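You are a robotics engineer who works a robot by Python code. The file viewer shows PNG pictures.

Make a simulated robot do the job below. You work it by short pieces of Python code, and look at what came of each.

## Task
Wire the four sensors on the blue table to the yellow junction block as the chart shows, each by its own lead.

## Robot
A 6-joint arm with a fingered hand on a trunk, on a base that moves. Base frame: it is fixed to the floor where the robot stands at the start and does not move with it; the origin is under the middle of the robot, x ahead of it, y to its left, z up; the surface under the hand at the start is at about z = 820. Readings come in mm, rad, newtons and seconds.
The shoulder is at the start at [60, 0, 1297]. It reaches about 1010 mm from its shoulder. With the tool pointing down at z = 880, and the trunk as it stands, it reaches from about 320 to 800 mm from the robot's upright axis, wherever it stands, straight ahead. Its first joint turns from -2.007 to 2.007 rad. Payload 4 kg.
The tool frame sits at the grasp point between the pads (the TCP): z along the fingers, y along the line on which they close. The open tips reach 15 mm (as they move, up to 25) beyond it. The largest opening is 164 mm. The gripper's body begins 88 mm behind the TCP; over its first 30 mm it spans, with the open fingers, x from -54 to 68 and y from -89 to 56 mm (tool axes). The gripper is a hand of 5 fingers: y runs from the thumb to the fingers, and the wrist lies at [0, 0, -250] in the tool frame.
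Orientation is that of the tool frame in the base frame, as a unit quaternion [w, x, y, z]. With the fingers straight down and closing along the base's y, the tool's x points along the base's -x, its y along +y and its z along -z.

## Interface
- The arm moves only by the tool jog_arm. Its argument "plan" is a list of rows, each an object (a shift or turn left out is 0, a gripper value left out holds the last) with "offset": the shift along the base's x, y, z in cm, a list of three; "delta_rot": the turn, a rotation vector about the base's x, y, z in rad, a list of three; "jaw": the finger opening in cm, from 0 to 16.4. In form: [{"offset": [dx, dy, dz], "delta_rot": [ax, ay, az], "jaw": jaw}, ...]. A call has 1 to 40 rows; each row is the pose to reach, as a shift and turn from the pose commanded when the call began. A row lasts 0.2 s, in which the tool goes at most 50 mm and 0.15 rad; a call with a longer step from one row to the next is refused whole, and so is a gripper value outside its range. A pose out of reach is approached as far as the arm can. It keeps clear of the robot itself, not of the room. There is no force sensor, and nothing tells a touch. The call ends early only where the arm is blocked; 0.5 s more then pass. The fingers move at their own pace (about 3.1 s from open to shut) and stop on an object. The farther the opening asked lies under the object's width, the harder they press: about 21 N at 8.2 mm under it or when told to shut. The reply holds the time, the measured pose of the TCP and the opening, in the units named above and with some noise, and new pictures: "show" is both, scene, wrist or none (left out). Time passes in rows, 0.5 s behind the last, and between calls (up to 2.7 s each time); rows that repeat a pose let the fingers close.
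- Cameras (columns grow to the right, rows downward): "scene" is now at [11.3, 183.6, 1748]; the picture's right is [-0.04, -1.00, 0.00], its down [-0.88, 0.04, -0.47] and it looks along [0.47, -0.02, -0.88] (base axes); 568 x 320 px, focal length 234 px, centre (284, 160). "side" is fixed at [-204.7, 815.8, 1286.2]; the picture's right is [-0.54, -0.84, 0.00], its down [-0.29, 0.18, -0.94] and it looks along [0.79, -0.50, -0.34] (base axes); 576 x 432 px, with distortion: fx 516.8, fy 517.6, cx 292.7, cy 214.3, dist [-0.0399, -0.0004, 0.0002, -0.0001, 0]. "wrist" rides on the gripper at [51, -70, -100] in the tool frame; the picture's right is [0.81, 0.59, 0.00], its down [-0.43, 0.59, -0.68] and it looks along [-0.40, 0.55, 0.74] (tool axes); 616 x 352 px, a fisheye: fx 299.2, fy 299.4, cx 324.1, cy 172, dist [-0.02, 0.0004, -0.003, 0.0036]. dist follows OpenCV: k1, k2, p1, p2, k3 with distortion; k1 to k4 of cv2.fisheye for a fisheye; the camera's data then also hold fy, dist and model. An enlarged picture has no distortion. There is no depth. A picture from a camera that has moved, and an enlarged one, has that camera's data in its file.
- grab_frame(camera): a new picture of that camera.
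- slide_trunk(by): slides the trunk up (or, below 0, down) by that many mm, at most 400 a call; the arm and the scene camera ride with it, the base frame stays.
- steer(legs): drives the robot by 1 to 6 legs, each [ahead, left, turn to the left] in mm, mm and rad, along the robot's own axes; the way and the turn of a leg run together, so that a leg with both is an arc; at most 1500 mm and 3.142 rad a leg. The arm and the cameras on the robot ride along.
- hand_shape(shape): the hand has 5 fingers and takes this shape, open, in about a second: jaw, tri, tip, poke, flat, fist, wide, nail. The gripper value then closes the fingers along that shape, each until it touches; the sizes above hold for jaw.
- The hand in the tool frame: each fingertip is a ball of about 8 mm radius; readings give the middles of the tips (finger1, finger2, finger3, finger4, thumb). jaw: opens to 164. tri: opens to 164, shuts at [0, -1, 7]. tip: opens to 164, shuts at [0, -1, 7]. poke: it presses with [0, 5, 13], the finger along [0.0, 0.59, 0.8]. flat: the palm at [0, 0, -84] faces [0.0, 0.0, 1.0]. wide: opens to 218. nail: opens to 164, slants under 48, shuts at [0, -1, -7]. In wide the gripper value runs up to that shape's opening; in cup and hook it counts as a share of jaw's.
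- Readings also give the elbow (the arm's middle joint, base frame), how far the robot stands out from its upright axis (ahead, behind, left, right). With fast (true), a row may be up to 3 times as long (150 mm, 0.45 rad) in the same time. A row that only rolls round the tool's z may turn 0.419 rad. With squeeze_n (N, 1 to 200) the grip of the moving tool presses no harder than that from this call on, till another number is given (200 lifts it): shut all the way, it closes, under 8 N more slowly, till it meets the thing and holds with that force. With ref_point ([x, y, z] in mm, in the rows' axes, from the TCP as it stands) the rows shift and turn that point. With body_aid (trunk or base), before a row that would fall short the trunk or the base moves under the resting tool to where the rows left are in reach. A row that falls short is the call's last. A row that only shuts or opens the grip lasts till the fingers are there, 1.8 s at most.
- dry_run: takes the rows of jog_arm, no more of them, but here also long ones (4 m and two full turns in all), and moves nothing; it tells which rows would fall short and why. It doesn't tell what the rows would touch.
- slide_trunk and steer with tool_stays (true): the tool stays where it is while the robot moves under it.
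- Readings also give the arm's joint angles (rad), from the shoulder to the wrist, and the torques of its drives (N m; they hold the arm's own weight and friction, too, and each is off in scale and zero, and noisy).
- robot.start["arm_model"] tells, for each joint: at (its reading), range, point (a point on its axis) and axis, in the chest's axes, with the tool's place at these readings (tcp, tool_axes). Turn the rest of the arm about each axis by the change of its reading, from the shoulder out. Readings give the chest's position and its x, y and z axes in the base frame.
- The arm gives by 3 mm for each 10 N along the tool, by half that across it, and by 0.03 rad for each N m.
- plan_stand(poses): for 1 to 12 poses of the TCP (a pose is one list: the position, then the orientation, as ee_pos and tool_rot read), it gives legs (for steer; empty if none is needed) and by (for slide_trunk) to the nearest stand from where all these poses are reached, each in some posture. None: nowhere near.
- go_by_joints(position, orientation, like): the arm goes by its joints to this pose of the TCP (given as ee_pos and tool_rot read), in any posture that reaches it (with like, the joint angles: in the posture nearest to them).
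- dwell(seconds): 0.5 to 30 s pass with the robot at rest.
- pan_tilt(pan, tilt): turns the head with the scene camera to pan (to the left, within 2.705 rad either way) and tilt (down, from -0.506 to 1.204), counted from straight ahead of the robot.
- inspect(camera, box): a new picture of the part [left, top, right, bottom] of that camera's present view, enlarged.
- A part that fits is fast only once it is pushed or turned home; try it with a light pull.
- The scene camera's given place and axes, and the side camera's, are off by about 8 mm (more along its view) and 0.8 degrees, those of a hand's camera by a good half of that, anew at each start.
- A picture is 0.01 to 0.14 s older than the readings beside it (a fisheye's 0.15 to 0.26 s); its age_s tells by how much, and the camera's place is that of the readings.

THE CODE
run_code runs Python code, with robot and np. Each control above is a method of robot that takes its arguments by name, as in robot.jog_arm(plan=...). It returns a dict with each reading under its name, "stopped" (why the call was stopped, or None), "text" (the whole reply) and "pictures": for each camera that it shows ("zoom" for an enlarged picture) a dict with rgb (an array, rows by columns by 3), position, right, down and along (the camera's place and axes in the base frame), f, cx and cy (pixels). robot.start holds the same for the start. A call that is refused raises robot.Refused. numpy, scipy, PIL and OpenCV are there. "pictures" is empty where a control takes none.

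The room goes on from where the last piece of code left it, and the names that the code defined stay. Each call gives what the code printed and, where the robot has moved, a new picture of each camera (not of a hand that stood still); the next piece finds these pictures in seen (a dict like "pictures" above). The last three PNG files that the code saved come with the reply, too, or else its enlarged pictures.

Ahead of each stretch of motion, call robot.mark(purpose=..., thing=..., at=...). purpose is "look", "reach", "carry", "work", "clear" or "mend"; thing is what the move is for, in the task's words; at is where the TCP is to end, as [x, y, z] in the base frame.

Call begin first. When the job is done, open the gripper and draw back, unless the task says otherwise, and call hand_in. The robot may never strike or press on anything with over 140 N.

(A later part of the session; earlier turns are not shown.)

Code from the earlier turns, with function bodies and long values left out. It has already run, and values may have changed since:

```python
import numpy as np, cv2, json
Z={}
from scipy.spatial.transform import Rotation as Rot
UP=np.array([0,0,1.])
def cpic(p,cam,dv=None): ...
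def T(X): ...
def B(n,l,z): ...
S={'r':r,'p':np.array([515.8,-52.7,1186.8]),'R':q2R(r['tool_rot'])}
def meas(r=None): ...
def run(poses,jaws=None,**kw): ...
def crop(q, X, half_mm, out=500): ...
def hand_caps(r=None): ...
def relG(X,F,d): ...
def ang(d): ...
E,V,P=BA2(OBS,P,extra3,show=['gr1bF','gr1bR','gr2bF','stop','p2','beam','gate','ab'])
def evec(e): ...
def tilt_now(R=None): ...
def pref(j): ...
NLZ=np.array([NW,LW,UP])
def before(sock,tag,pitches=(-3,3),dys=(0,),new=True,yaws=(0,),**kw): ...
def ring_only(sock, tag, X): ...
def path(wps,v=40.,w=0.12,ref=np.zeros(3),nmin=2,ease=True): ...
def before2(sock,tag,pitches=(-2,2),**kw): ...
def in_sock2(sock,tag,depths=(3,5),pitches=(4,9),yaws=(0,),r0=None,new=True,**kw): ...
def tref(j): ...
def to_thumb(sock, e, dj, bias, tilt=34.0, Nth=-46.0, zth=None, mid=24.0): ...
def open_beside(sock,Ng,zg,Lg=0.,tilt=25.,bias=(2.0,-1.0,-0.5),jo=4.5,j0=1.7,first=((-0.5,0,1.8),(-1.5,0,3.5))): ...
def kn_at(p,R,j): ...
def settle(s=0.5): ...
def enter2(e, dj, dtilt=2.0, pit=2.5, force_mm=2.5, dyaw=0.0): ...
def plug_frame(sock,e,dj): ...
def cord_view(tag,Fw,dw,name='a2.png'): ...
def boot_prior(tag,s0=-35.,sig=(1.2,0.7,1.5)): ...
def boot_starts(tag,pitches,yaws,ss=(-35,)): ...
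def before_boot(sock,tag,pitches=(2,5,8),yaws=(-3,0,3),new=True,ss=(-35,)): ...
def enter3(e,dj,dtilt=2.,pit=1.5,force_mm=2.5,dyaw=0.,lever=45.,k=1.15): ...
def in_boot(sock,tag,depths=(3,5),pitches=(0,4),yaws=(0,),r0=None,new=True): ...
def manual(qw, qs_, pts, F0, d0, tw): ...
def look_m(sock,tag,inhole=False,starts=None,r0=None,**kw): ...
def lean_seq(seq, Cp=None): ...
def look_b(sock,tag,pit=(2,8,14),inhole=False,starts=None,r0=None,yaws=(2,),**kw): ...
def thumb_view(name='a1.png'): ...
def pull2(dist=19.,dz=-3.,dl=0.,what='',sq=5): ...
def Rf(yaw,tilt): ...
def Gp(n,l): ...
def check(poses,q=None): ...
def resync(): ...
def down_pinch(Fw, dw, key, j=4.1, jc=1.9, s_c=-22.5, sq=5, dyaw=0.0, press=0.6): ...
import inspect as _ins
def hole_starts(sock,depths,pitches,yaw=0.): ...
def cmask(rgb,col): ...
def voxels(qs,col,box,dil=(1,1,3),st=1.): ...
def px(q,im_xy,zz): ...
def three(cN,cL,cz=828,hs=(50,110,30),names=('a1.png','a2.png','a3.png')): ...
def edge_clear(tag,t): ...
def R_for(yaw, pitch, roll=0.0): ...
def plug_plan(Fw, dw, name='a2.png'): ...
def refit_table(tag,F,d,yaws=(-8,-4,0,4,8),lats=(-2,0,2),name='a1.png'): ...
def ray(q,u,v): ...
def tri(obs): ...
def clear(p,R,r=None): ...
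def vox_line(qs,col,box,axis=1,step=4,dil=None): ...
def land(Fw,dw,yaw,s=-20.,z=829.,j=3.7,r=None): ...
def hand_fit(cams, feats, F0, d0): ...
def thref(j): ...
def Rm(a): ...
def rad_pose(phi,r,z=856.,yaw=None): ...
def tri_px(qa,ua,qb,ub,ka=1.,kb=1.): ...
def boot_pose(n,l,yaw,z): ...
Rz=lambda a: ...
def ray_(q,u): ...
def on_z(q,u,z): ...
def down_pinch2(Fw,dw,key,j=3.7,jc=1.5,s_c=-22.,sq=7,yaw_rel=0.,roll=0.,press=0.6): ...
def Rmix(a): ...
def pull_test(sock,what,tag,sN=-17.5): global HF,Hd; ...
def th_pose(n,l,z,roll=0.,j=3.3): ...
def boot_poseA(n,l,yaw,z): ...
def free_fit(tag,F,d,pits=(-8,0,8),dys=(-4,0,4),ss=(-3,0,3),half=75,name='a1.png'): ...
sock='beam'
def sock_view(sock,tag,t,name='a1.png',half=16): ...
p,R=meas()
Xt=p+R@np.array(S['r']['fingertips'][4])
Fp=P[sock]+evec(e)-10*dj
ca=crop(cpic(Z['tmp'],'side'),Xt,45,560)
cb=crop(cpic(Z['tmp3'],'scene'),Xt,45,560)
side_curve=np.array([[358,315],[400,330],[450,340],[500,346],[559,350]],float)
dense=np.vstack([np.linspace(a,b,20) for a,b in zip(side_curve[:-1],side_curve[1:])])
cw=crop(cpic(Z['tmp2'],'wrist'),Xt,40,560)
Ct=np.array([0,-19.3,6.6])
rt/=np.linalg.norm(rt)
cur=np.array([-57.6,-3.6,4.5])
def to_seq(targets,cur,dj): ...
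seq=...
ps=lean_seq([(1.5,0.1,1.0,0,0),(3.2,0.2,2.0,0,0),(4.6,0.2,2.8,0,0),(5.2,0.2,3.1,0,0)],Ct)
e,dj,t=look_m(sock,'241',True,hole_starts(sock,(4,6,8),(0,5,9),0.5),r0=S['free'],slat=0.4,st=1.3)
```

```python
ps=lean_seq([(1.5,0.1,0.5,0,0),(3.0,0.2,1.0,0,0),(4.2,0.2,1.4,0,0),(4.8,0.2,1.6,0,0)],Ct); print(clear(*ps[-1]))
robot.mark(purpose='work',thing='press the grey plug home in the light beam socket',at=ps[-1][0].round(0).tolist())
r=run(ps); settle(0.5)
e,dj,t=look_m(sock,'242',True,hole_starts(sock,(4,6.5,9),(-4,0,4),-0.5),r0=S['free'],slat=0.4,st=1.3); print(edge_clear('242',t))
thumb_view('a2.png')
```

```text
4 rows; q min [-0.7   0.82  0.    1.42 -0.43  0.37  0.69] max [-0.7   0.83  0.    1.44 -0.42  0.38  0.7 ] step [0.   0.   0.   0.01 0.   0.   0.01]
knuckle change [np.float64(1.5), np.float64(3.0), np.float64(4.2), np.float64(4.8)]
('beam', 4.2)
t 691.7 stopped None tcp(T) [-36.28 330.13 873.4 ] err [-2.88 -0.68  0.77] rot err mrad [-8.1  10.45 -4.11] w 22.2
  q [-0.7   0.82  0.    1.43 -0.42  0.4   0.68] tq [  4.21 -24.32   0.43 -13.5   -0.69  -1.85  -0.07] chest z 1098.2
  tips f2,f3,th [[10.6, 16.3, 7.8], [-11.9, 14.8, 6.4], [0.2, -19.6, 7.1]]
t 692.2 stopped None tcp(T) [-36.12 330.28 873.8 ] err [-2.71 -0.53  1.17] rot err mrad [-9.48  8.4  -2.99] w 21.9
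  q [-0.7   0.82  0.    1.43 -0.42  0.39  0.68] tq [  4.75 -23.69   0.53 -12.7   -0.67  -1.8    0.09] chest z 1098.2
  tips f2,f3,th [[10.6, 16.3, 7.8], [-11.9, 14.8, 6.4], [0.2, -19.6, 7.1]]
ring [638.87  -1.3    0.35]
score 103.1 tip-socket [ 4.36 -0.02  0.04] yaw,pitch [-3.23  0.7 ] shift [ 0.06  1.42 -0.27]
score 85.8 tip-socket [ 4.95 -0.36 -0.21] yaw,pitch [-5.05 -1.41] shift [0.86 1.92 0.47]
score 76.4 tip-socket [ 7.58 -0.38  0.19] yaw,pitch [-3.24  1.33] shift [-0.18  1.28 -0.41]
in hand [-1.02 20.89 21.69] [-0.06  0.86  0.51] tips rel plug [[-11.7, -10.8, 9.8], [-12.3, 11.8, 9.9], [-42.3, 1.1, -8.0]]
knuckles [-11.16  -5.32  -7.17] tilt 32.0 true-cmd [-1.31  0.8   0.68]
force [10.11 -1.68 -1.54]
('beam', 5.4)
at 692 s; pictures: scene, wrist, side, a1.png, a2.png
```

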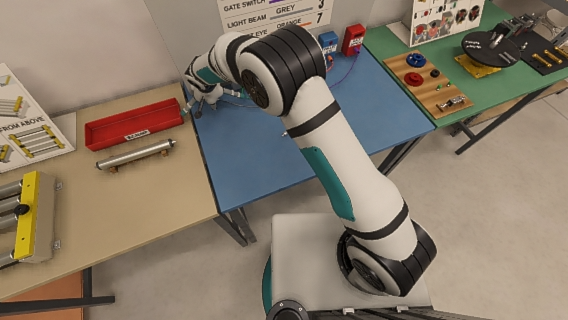

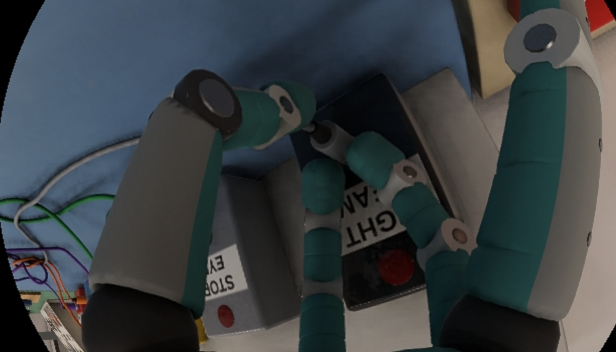

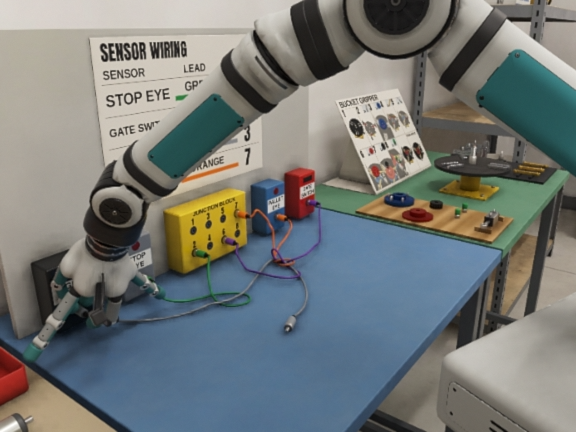

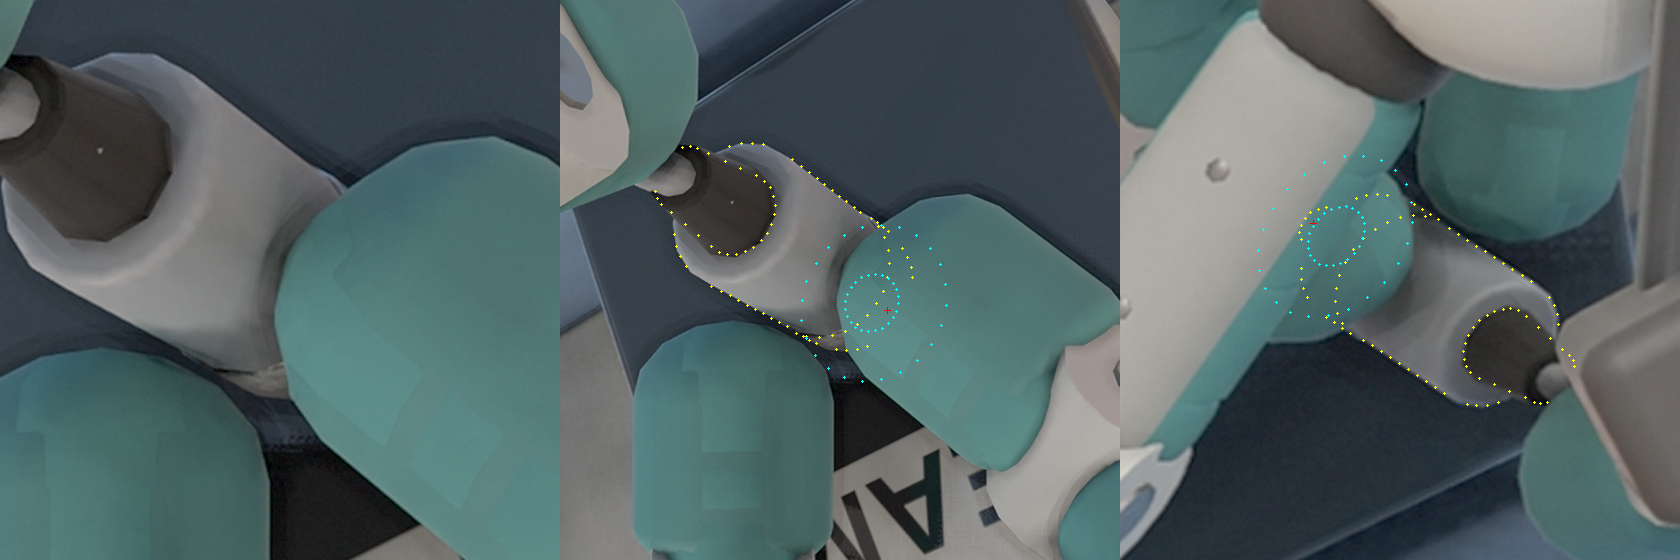

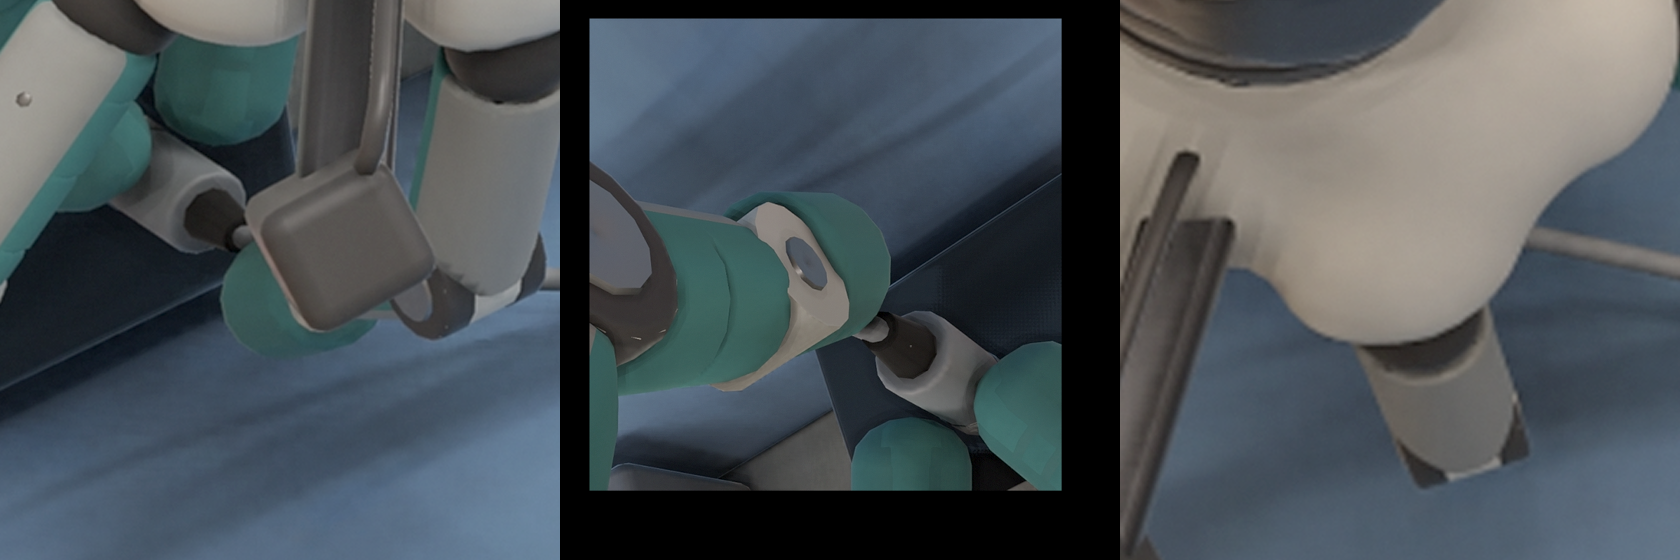

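```python
ps=lean_seq([(-2.5,0.4,0,0,0),(-5.5,1.2,0.6,0,0),(-7.0,1.8,1.5,0,0),(-7.5,2.0,2.0,0,0)],Ct); print(clear(*ps[-1]))
robot.mark(purpose='mend',thing='thumb set squarely behind the grey plug in the light beam socket',at=ps[-1][0].round(0).tolist())
r=run(ps); settle(0.5)
e,dj,t=look_m(sock,'243',True,hole_starts(sock,(3.5,5),(-2,2,7),-1.5),r0=S['free'],slat=0.4,st=1.3); print(edge_clear('243',t))
thumb_view('a2.png')
```

```text
4 rows; q min [-0.7   0.81  0.    1.43 -0.44  0.37  0.69] max [-0.7   0.82  0.    1.45 -0.43  0.38  0.71] step [0.   0.01 0.   0.01 0.01 0.   0.01]
knuckle change [np.float64(-2.5), np.float64(-5.5), np.float64(-7.0), np.float64(-7.5)]
('beam', 12.0)
t 693.5 stopped None tcp(T) [-41.47 330.28 875.3 ] err [-0.56 -2.52  0.67] rot err mrad [-7.14  7.49 -5.37] w 21.9
  q [-0.7   0.8   0.    1.46 -0.44  0.39  0.71] tq [  2.16 -22.88   0.69 -10.84  -0.26  -1.06   0.06] chest z 1097.6
  tips f2,f3,th [[10.2, 16.3, 6.6], [-11.9, 14.8, 6.4], [0.6, -16.2, 5.6]]
t 694.0 stopped None tcp(T) [-41.61 330.76 875.8 ] err [-0.7  -2.04  1.17] rot err mrad [-3.51  5.01 -5.87] w 21.6
  q [-0.7   0.8   0.    1.46 -0.44  0.39  0.71] tq [  1.53 -22.52   0.31  -9.72  -0.25  -0.91  -0.02] chest z 1097.7
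  tips f2,f3,th [[9.1, 14.3, 5.1], [-11.9, 14.8, 6.4], [-0.2, -18.0, 6.7]]
ring [512.97  -1.     0.2 ]
score 87.2 tip-socket [ 3.97 -0.1  -0.5 ] yaw,pitch [-4.87 -5.73] shift [0.96 1.57 1.1 ]
score 76.4 tip-socket [ 3.   -0.12 -0.34] yaw,pitch [-3.84 -4.44] shift [-0.12  0.88  0.38]
score 72.9 tip-socket [ 1.58 -0.09 -0.27] yaw,pitch [-3.29 -3.6 ] shift [-1.56  0.49 -0.14]
in hand [-2.1  23.14 25.42] [-0.09  0.79  0.6 ] tips rel plug [[-20.2, -9.4, 10.9], [-17.2, 11.4, 10.0], [-44.1, 1.9, -10.0]]
knuckles [-15.49 -10.38 -13.38] tilt 32.0 true-cmd [1.95 0.07 1.11]
force [ 2.43  0.42 -1.35]
('beam', 10.5)
at 694 s; pictures: scene, wrist, side, a1.png, a2.png
```

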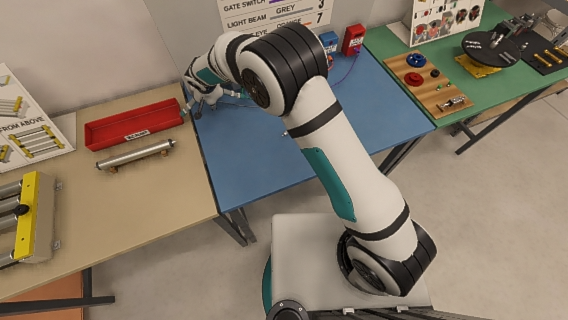

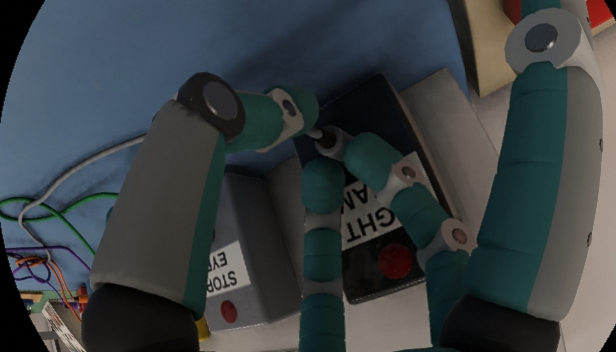

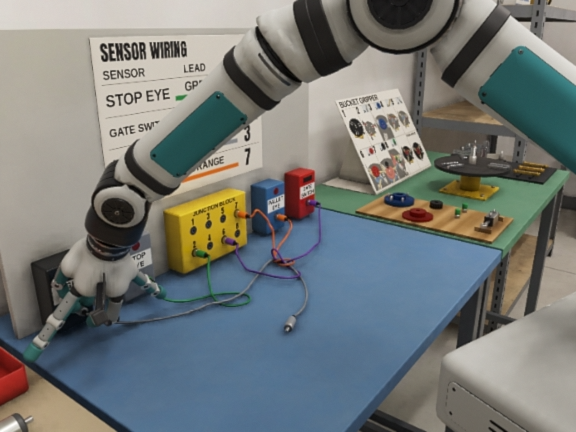

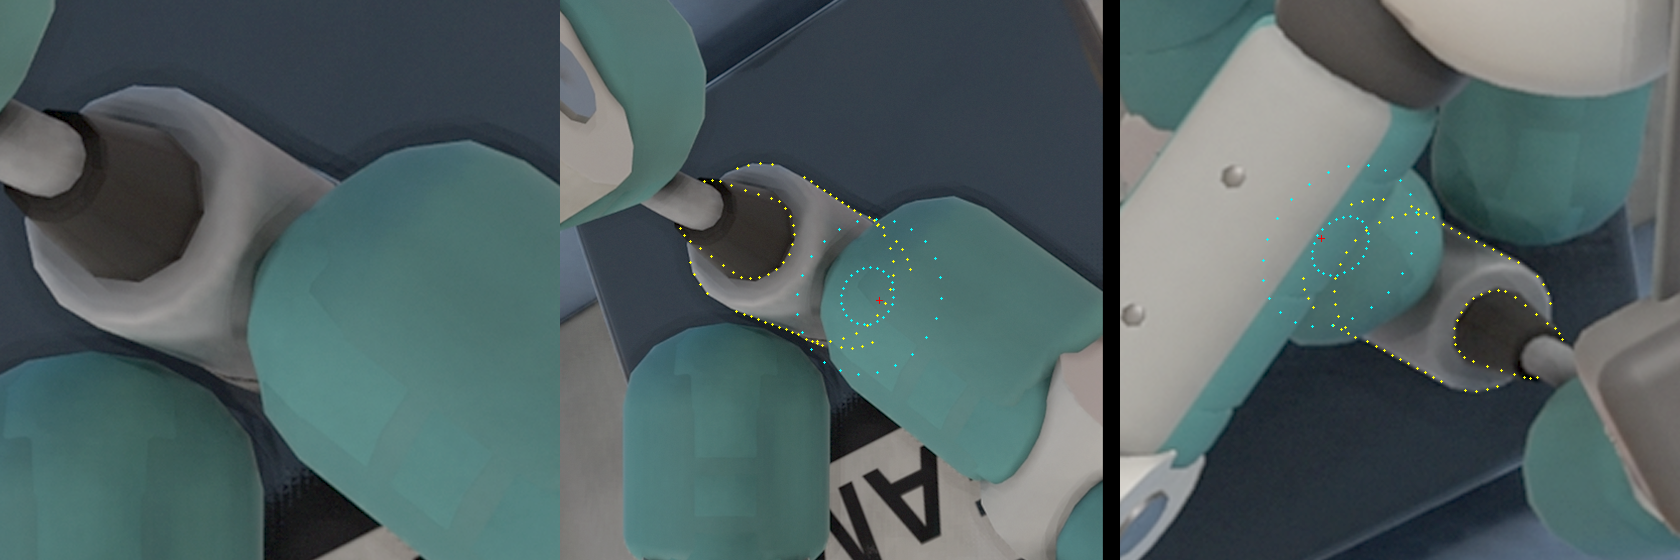

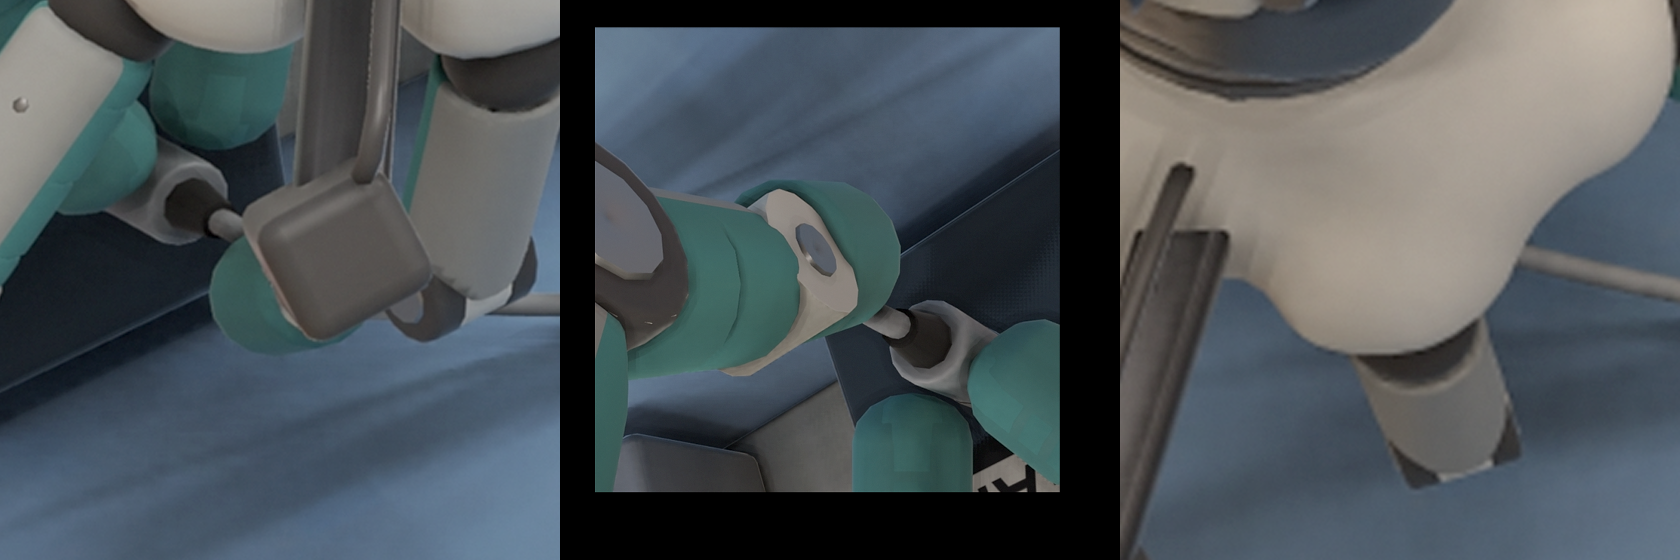

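```python
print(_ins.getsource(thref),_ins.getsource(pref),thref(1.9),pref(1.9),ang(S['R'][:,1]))
off=evec((1.5,0.,1.0))   # true - command
def thumb_pose(n,l,z_,tilt,j=1.9,yaw=0.):
    R=Rf(yaw,tilt); return (P[sock]+evec((n,l,z_))-off-R@thref(j),R)
print('thumb now',NLZ@(S['p']+off+S['R']@thref(1.9)-P[sock]), 'tilt check',tilt_now(), np.degrees(np.linalg.norm(Rot.from_matrix(Rf(0,32)@S['R'].T).as_rotvec())))
```

```text
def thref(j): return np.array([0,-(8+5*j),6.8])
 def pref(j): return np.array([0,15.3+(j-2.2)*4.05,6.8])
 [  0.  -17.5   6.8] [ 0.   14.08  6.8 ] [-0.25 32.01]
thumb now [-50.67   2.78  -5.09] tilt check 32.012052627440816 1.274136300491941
at 694 s; pictures: none, as the robot has not moved
```

```python
ps=[thumb_pose(-54,3.2,-5.4,32),thumb_pose(-58.5,3.5,-6.5,31.5),thumb_pose(-61,3.0,-8.0,30.5),thumb_pose(-61,2.0,-9.0,29.7),thumb_pose(-59,1.2,-9.2,29.5),thumb_pose(-57.5,0.8,-9.0,29.5),thumb_pose(-57,0.7,-9.0,29.5)]
check(ps)
robot.mark(purpose='mend',thing='thumb set squarely behind the grey plug in the light beam socket',at=ps[-1][0].round(0).tolist())
r=run(ps,[None,1.75,1.9,None,None,None,None],squeeze_n=14); settle(0.5)
e,dj,t=look_m(sock,'244',True,hole_starts(sock,(3,4.5),(-2,3,8),-1),r0=S['free'],slat=0.4,st=1.3); print(edge_clear('244',t))
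thumb_view('a2.png')
```

```text
7 rows; q min [-0.72  0.8   0.    1.44 -0.5   0.39  0.67] max [-0.71  0.82  0.    1.47 -0.41  0.43  0.77] step [0.   0.01 0.   0.01 0.04 0.02 0.03]
t 695.9 stopped None tcp(T) [-46.71 330.57 870.8 ] err [-0.12 -0.37  0.59] rot err mrad [-5.7   0.5  -1.76] w 18.2
  q [-0.71  0.81  0.    1.44 -0.41  0.44  0.68] tq [  3.11 -21.69  -0.06  -9.03  -0.28  -0.37  -0.08] chest z 1097.6
  tips f2,f3,th [[11.5, 13.7, 7.0], [-11.5, 13.7, 7.7], [0.4, -17.7, 7.5]]
t 696.4 stopped None tcp(T) [-46.65 330.44 870.9 ] err [-0.06 -0.5   0.69] rot err mrad [-5.7   0.5  -1.76] w 18.2
  q [-0.71  0.81  0.    1.44 -0.41  0.44  0.68] tq [  2.65 -21.49   0.4   -9.5   -0.36  -0.33  -0.03] chest z 1097.6
  tips f2,f3,th [[11.5, 13.7, 7.0], [-11.5, 13.7, 7.7], [0.4, -17.7, 7.5]]
ring [325.78   1.1    3.05]
score 85.0 tip-socket [ 3.94 -0.09  0.39] yaw,pitch [-1.55  4.67] shift [0.24 0.84 0.72]
score 82.2 tip-socket [4.23 0.01 0.5 ] yaw,pitch [-1.16  5.1 ] shift [0.9  0.55 0.32]
score 64.0 tip-socket [3.15 0.13 0.34] yaw,pitch [0.13 6.29] shift [ 0.36 -0.36 -0.92]
in hand [-1.1  31.3  24.39] [-0.02  0.91  0.42] tips rel plug [[-23.5, -12.0, 8.5], [-22.7, 10.9, 7.9], [-51.6, -0.2, -5.0]]
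knuckles [-20.92 -16.83 -19.94] tilt 29.5 true-cmd [1.37 0.71 1.01]
force [ 1.32 -1.67 -1.32]
('beam', 16.9)
at 696 s; pictures: scene, wrist, side, a1.png, a2.png
```

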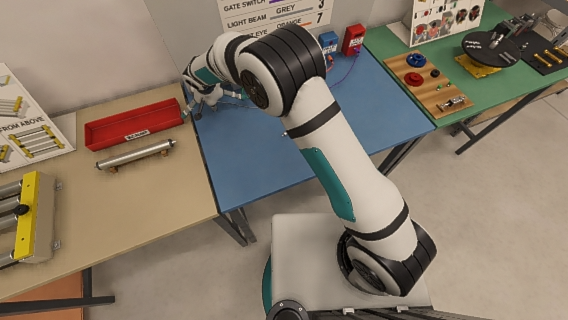

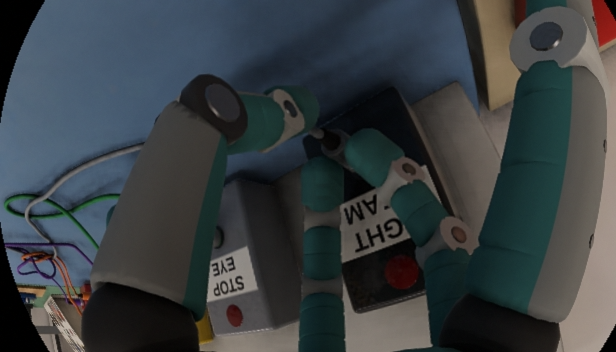

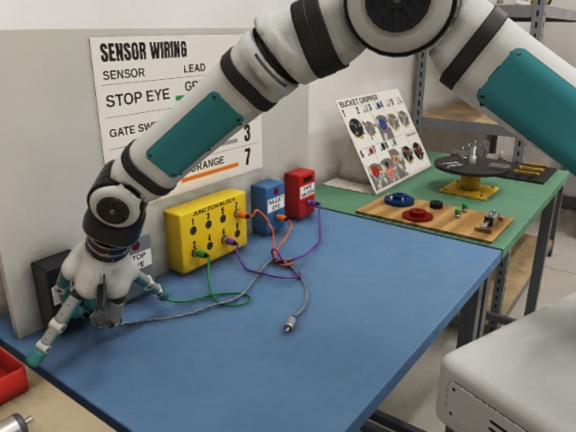

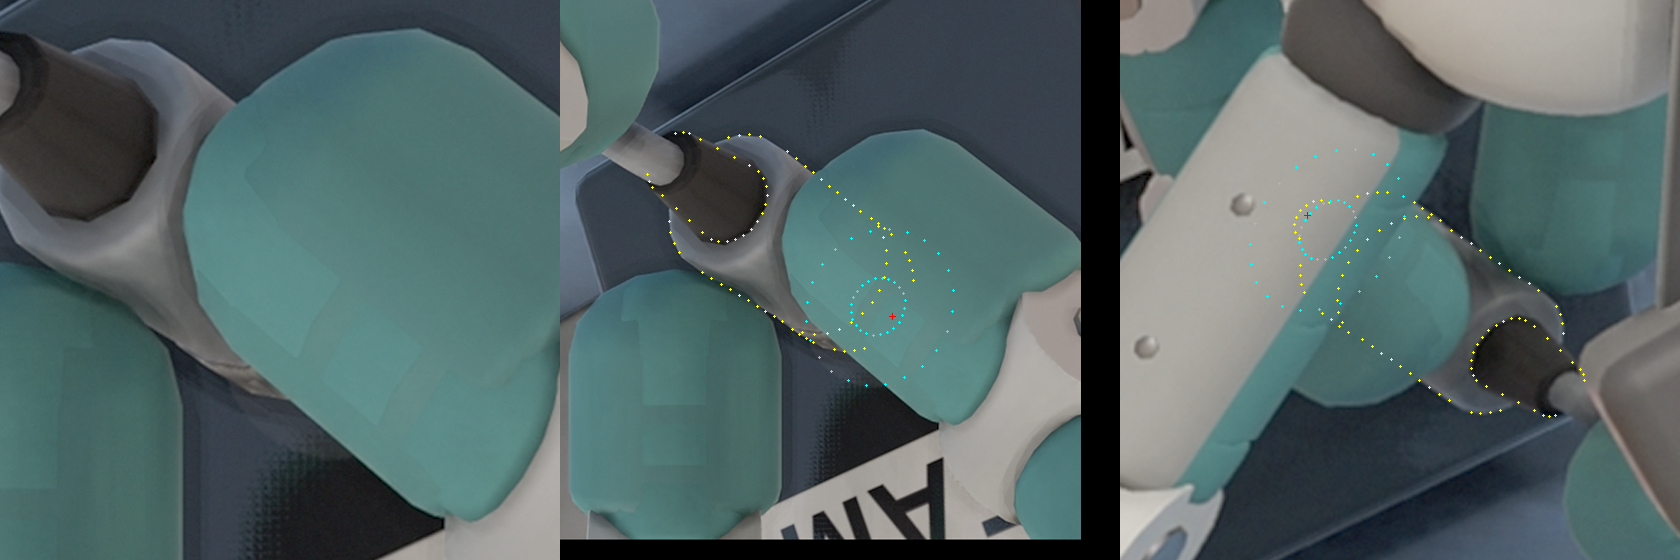

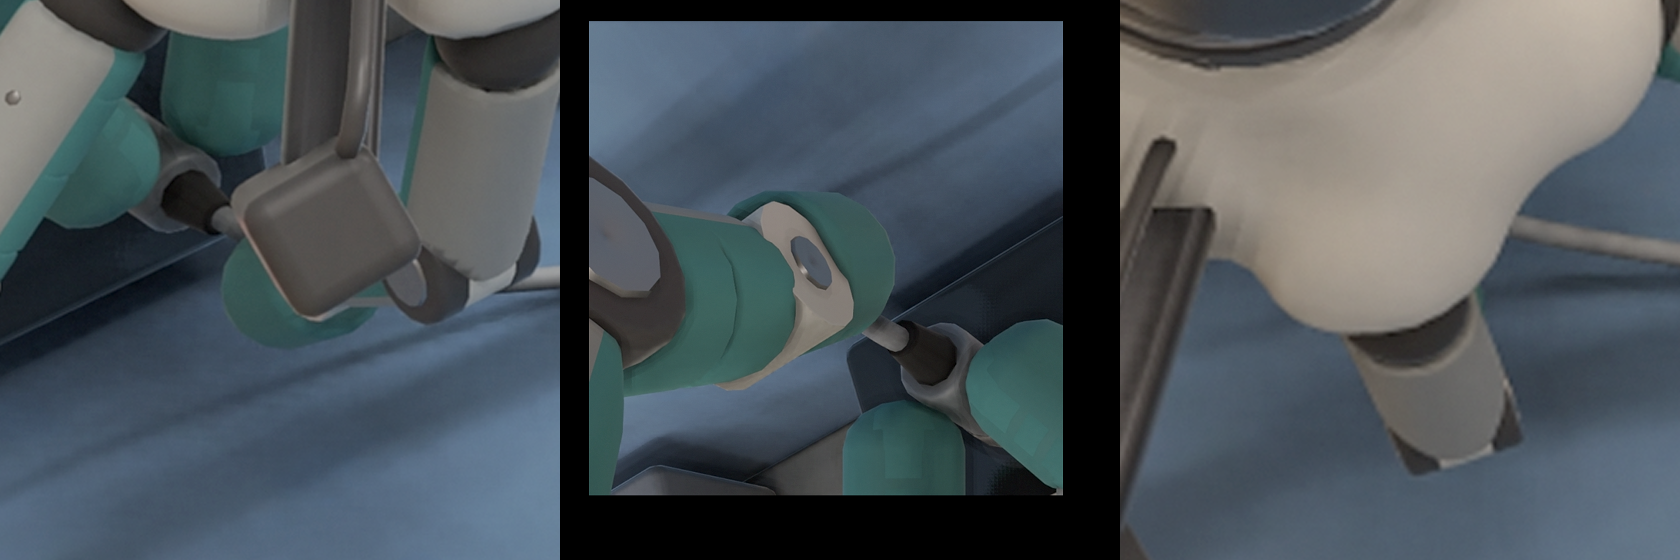

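```python
ps=[thumb_pose(-55,0.7,-8.4,28.8),thumb_pose(-52.8,0.7,-7.7,28.0),thumb_pose(-50.8,0.7,-7.1,27.3),thumb_pose(-49.5,0.7,-6.7,27),thumb_pose(-49,0.7,-6.6,27)]
check(ps); print(clear(*ps[-1]))
robot.mark(purpose='work',thing='press the grey plug home in the light beam socket',at=ps[-1][0].round(0).tolist())
r=run(ps); settle(0.5)
e,dj,t=look_m(sock,'245',True,hole_starts(sock,(4,6,8),(-2,3,8),-1),r0=S['free'],slat=0.4,st=1.3); print(edge_clear('245',t))
thumb_view('a2.png')
```

```text
5 rows; q min [-0.7   0.82  0.    1.36 -0.38  0.45  0.57] max [-0.7   0.85  0.    1.41 -0.31  0.51  0.64] step [0.   0.01 0.   0.02 0.03 0.02 0.03]
('beam', 8.9)
t 697.7 stopped None tcp(T) [-39.2  330.06 872.8 ] err [-1.23 -0.87  0.72] rot err mrad [-7.15  4.37 -2.56] w 18.9
  q [-0.7   0.84  0.    1.36 -0.31  0.52  0.58] tq [  2.67 -22.46   0.53 -10.44  -0.33  -1.01  -0.03] chest z 1097.7
  tips f2,f3,th [[10.0, 14.3, 7.1], [-11.5, 13.7, 7.7], [-0.6, -19.2, 7.1]]
t 698.2 stopped None tcp(T) [-39.01 329.99 872.6 ] err [-1.04 -0.95  0.52] rot err mrad [-6.5   4.49 -5.27] w 19.9
  q [-0.7   0.84  0.    1.36 -0.31  0.52  0.58] tq [  2.49 -22.48  -0.01  -9.99  -0.43  -1.07   0.04] chest z 1097.6
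  tips f2,f3,th [[10.1, 13.3, 6.4], [-11.5, 13.7, 7.7], [-0.6, -19.2, 7.1]]
ring [309.14   0.35   1.55]
score 79.6 tip-socket [4.4  0.01 0.27] yaw,pitch [-0.03  5.37] shift [-0.37  1.43  1.06]
score 63.8 tip-socket [ 3.46 -2.41 -2.28] yaw,pitch [-6.03 -0.8 ] shift [-0.13  1.22  0.42]
score 51.2 tip-socket [11.54  0.64  2.61] yaw,pitch [ 3.76 12.01] shift [ 1.66 -0.1   0.38]
in hand [-1.03 25.27 22.34] [0.   0.93 0.36] tips rel plug [[-16.9, -11.2, 10.4], [-16.1, 10.4, 9.5], [-47.0, -0.4, -1.9]]
knuckles [-11.4   -9.13 -12.85] tilt 27.0 true-cmd [-0.17  0.44  1.57]
force [ 3.99 -0.58 -1.82]
('beam', 9.2)
at 698 s; pictures: scene, wrist, side, a1.png, a2.png
```

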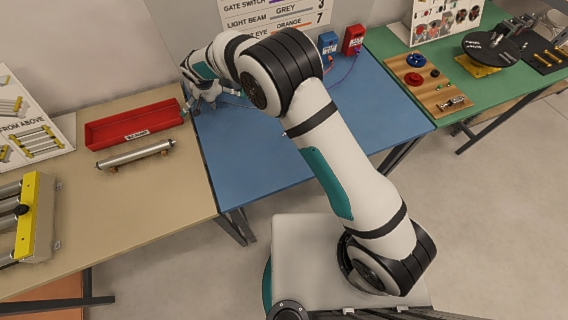

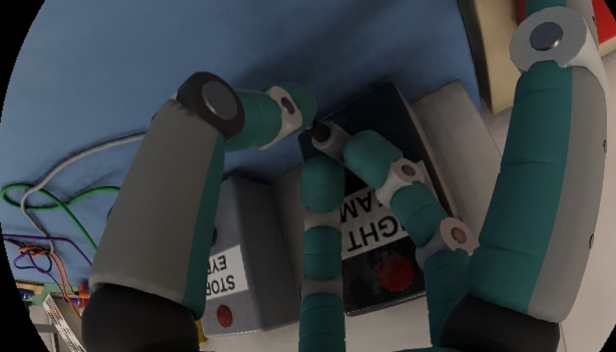

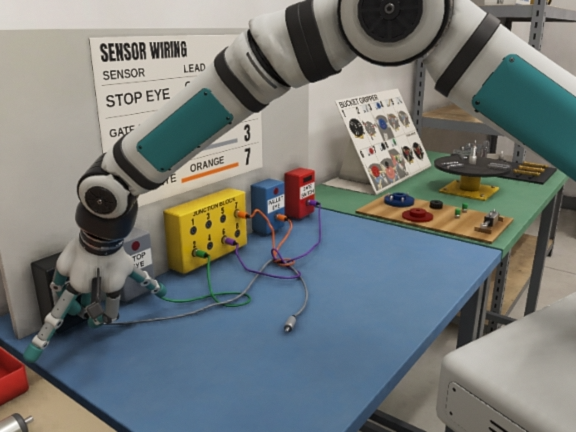

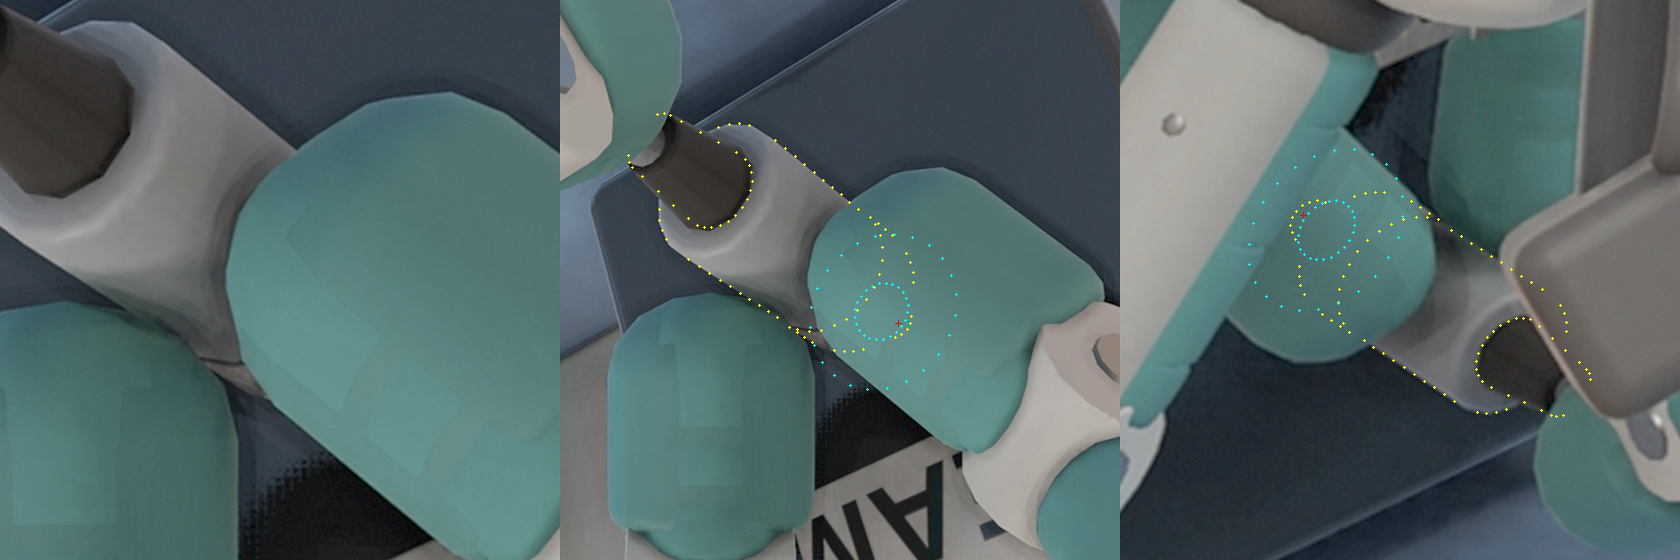

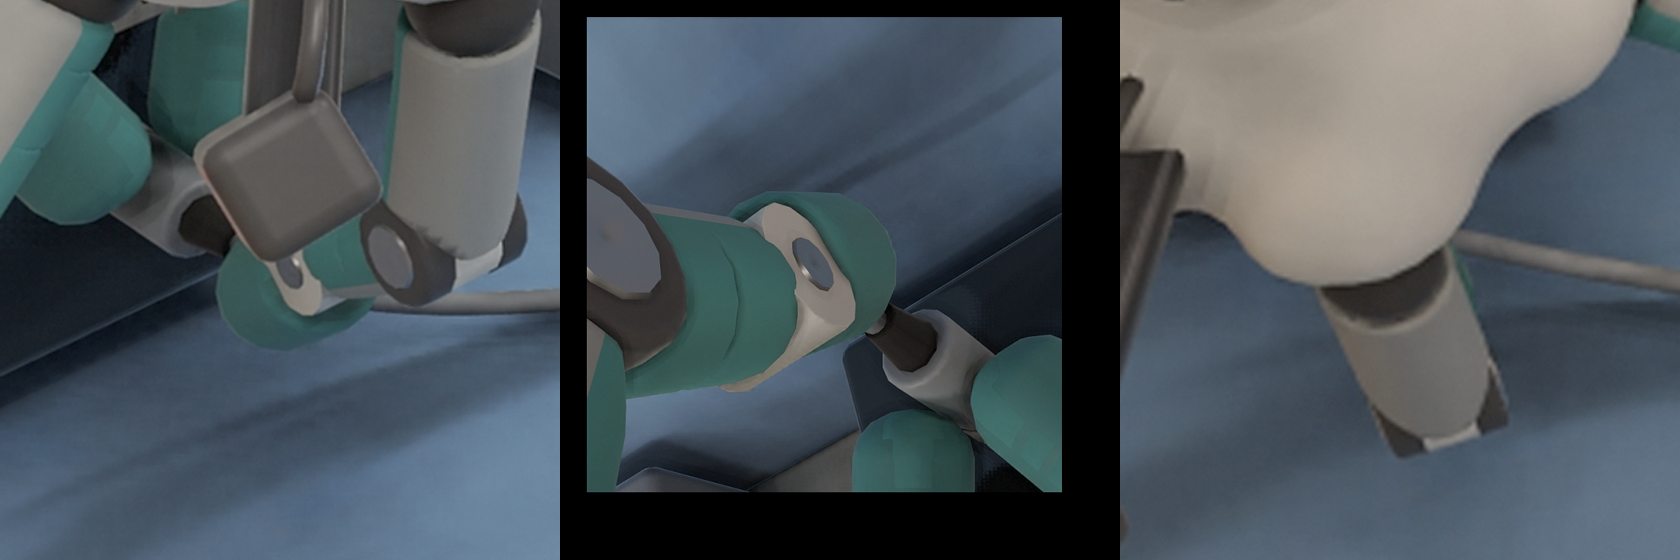

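```python
ps=[thumb_pose(-47.3,0.7,-6.6,28),thumb_pose(-45.5,0.7,-6.2,29),thumb_pose(-43.8,0.7,-5.6,29.8),thumb_pose(-42.8,0.7,-5.2,30),thumb_pose(-42.5,0.7,-5.1,30)]
check(ps); print(clear(*ps[-1]))
robot.mark(purpose='work',thing='press the grey plug home in the light beam socket',at=ps[-1][0].round(0).tolist())
r=run(ps); settle(0.5)
e,dj,t=look_m(sock,'246',True,hole_starts(sock,(4,6,8,10),(-2,3,8),0),r0=S['free'],slat=0.4,st=1.3); print(edge_clear('246',t))
thumb_view('a2.png')
```

```text
5 rows; q min [-0.7   0.84  0.    1.36 -0.39  0.45  0.59] max [-0.7   0.85  0.    1.38 -0.33  0.49  0.65] step [0.   0.   0.   0.01 0.03 0.02 0.03]
('beam', 4.5)
t 699.7 stopped None tcp(T) [-35.84 330.17 874.  ] err [-3.62 -0.76 -0.22] rot err mrad [-12.4   11.14  -1.27] w 19.5
  q [-0.7   0.83  0.    1.39 -0.38  0.47  0.64] tq [  4.38 -25.3   -0.05 -13.09  -0.85  -2.47   0.03] chest z 1097.4
  tips f2,f3,th [[9.3, 14.6, 6.5], [-10.4, 12.8, 6.7], [0.6, -20.9, 7.7]]
t 700.2 stopped None tcp(T) [-35.98 329.8  874.2 ] err [-3.76 -1.14 -0.02] rot err mrad [-12.78   9.68  -4.38] w 20.0
  q [-0.7   0.83  0.    1.39 -0.38  0.47  0.64] tq [  3.56 -24.66  -0.16 -13.87  -0.98  -2.67  -0.06] chest z 1097.5
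  tips f2,f3,th [[8.8, 14.9, 7.1], [-10.4, 12.8, 6.7], [-0.1, -18.6, 7.1]]
ring [569.03   0.35   0.05]
score 83.0 tip-socket [4.83 0.14 0.6 ] yaw,pitch [1.13 6.65] shift [0.23 0.74 0.61]
score 68.9 tip-socket [4.92 0.01 0.26] yaw,pitch [-0.81  3.79] shift [0.69 1.47 1.57]
score 67.9 tip-socket [6.66 0.19 0.92] yaw,pitch [0.78 6.47] shift [1.84 1.09 1.19]
in hand [-0.08 21.03 22.72] [0.02 0.92 0.38] tips rel plug [[-11.5, -9.3, 12.0], [-13.9, 9.9, 11.8], [-42.6, -0.9, -0.8]]
knuckles [-9.82 -5.35 -8.43] tilt 30.0 true-cmd [-2.3  -0.53  0.49]
force [12.46  0.21 -1.17]
('beam', 5.5)
at 700 s; pictures: scene, wrist, side, a1.png, a2.png
```

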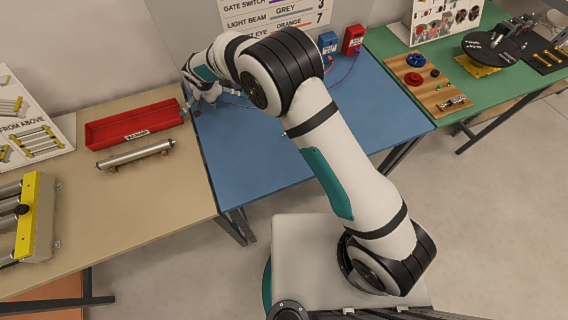

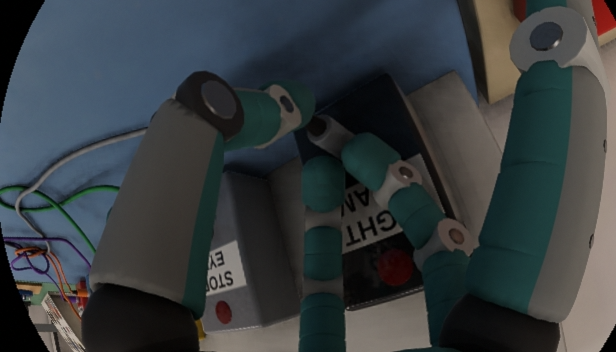

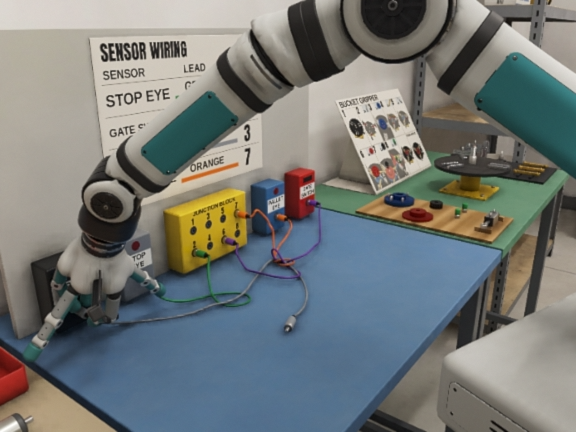

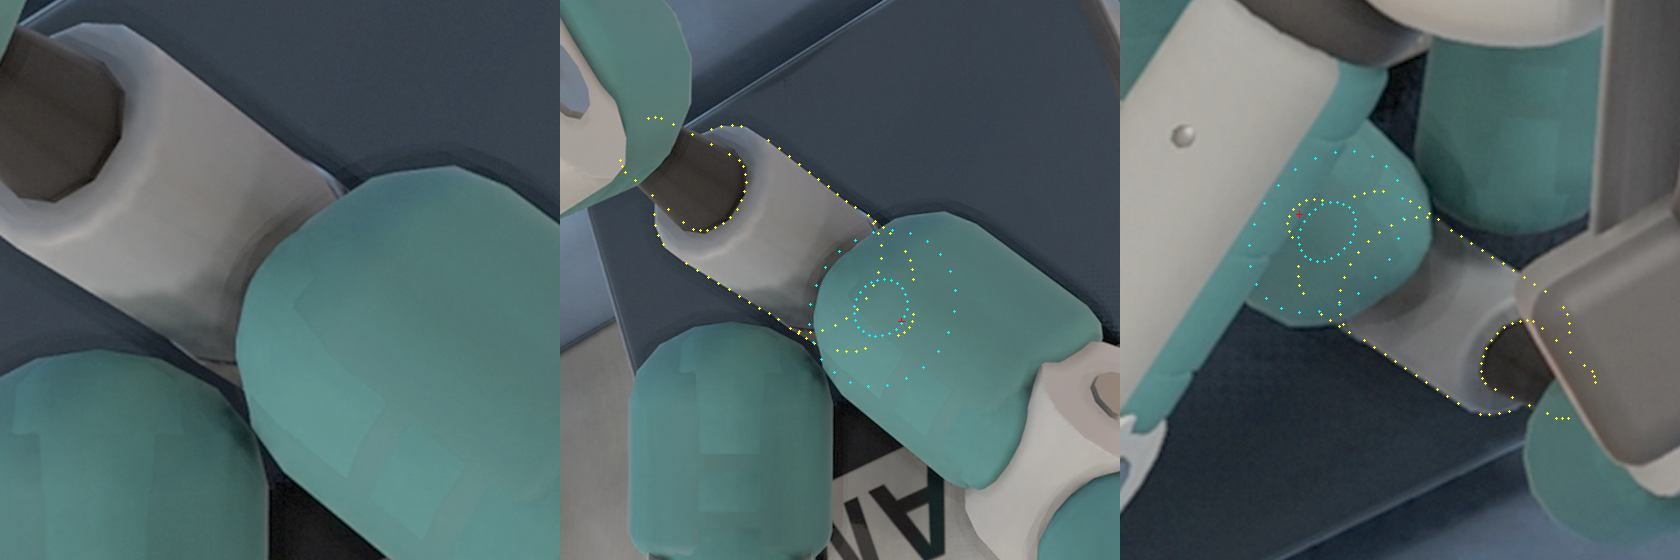

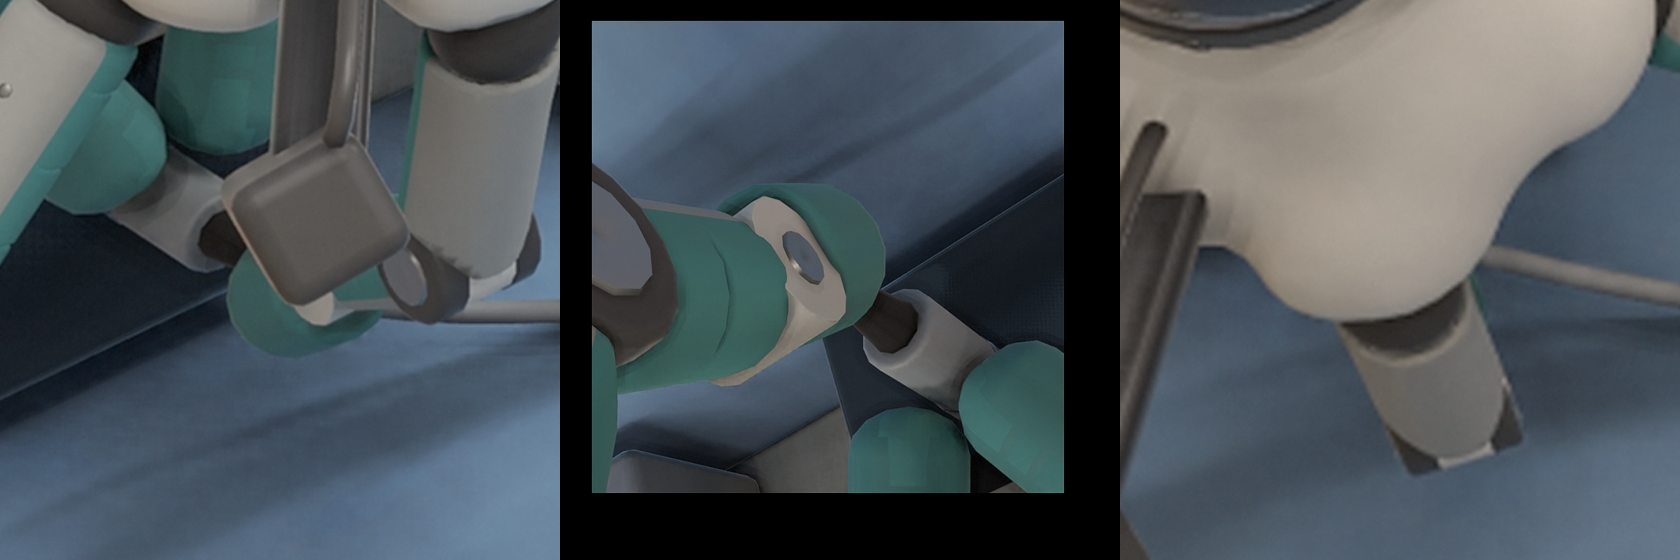

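```python
ps=[thumb_pose(-42.0,0.6,-3.9,30),thumb_pose(-41.0,0.5,-2.6,30),thumb_pose(-39.8,0.5,-1.6,30),thumb_pose(-39.0,0.5,-1.2,30)]
check(ps); print(clear(*ps[-1]))
robot.mark(purpose='work',thing='press the grey plug home in the light beam socket',at=ps[-1][0].round(0).tolist())
r=run(ps); settle(0.5)
e,dj,t=look_m(sock,'247',True,hole_starts(sock,(5,7.5,10),(-2,2,6),0),r0=S['free'],slat=0.4,st=1.3); print(edge_clear('247',t))
thumb_view('a2.png')
```

```text
4 rows; q min [-0.7   0.84  0.    1.36 -0.39  0.46  0.63] max [-0.7   0.85  0.    1.37 -0.38  0.47  0.64] step [0.   0.   0.   0.01 0.   0.   0.  ]
('beam', -0.0)
t 701.5 stopped None tcp(T) [-32.51 330.19 878.4 ] err [-3.79 -0.54  0.28] rot err mrad [-11.68  11.27  -3.96] w 18.8
  q [-0.7   0.84  0.    1.37 -0.37  0.48  0.63] tq [  5.31 -23.8    0.5  -13.98  -1.03  -2.41  -0.09] chest z 1097.5
  tips f2,f3,th [[9.7, 14.0, 7.8], [-10.9, 14.2, 7.2], [-0.7, -16.1, 6.0]]
t 702.0 stopped None tcp(T) [-32.36 328.64 877.6 ] err [-3.64 -2.1  -0.52] rot err mrad [-10.29  13.28  -5.12] w 19.2
  q [-0.7   0.84  0.    1.37 -0.37  0.48  0.63] tq [  5.51 -24.39   0.65 -13.66  -1.07  -2.32  -0.17] chest z 1097.5
  tips f2,f3,th [[9.7, 14.0, 7.8], [-10.9, 14.2, 7.2], [-0.4, -17.1, 5.8]]
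ring [644.96  -2.8   -2.35]
score 73.0 tip-socket [9.67 1.06 0.55] yaw,pitch [5.24 0.89] shift [0.26 1.41 0.19]
score 63.5 tip-socket [10.99  1.15  0.58] yaw,pitch [6.49 2.14] shift [-1.21  0.58 -0.46]
score 59.0 tip-socket [10.54  0.61 -0.02] yaw,pitch [ 3.19 -1.33] shift [-1.27  1.6   0.52]
in hand [-0.5  21.19 24.89] [0.1  0.88 0.47] tips rel plug [[-13.4, -11.6, 11.6], [-15.4, 8.9, 12.4], [-42.6, -4.2, -1.2]]
knuckles [-6.42 -2.19 -5.2 ] tilt 30.0 true-cmd [-2.14  0.33 -0.55]
force [12.44 -2.23 -1.1 ]
('beam', 2.3)
at 702 s; pictures: scene, wrist, side, a1.png, a2.png
```

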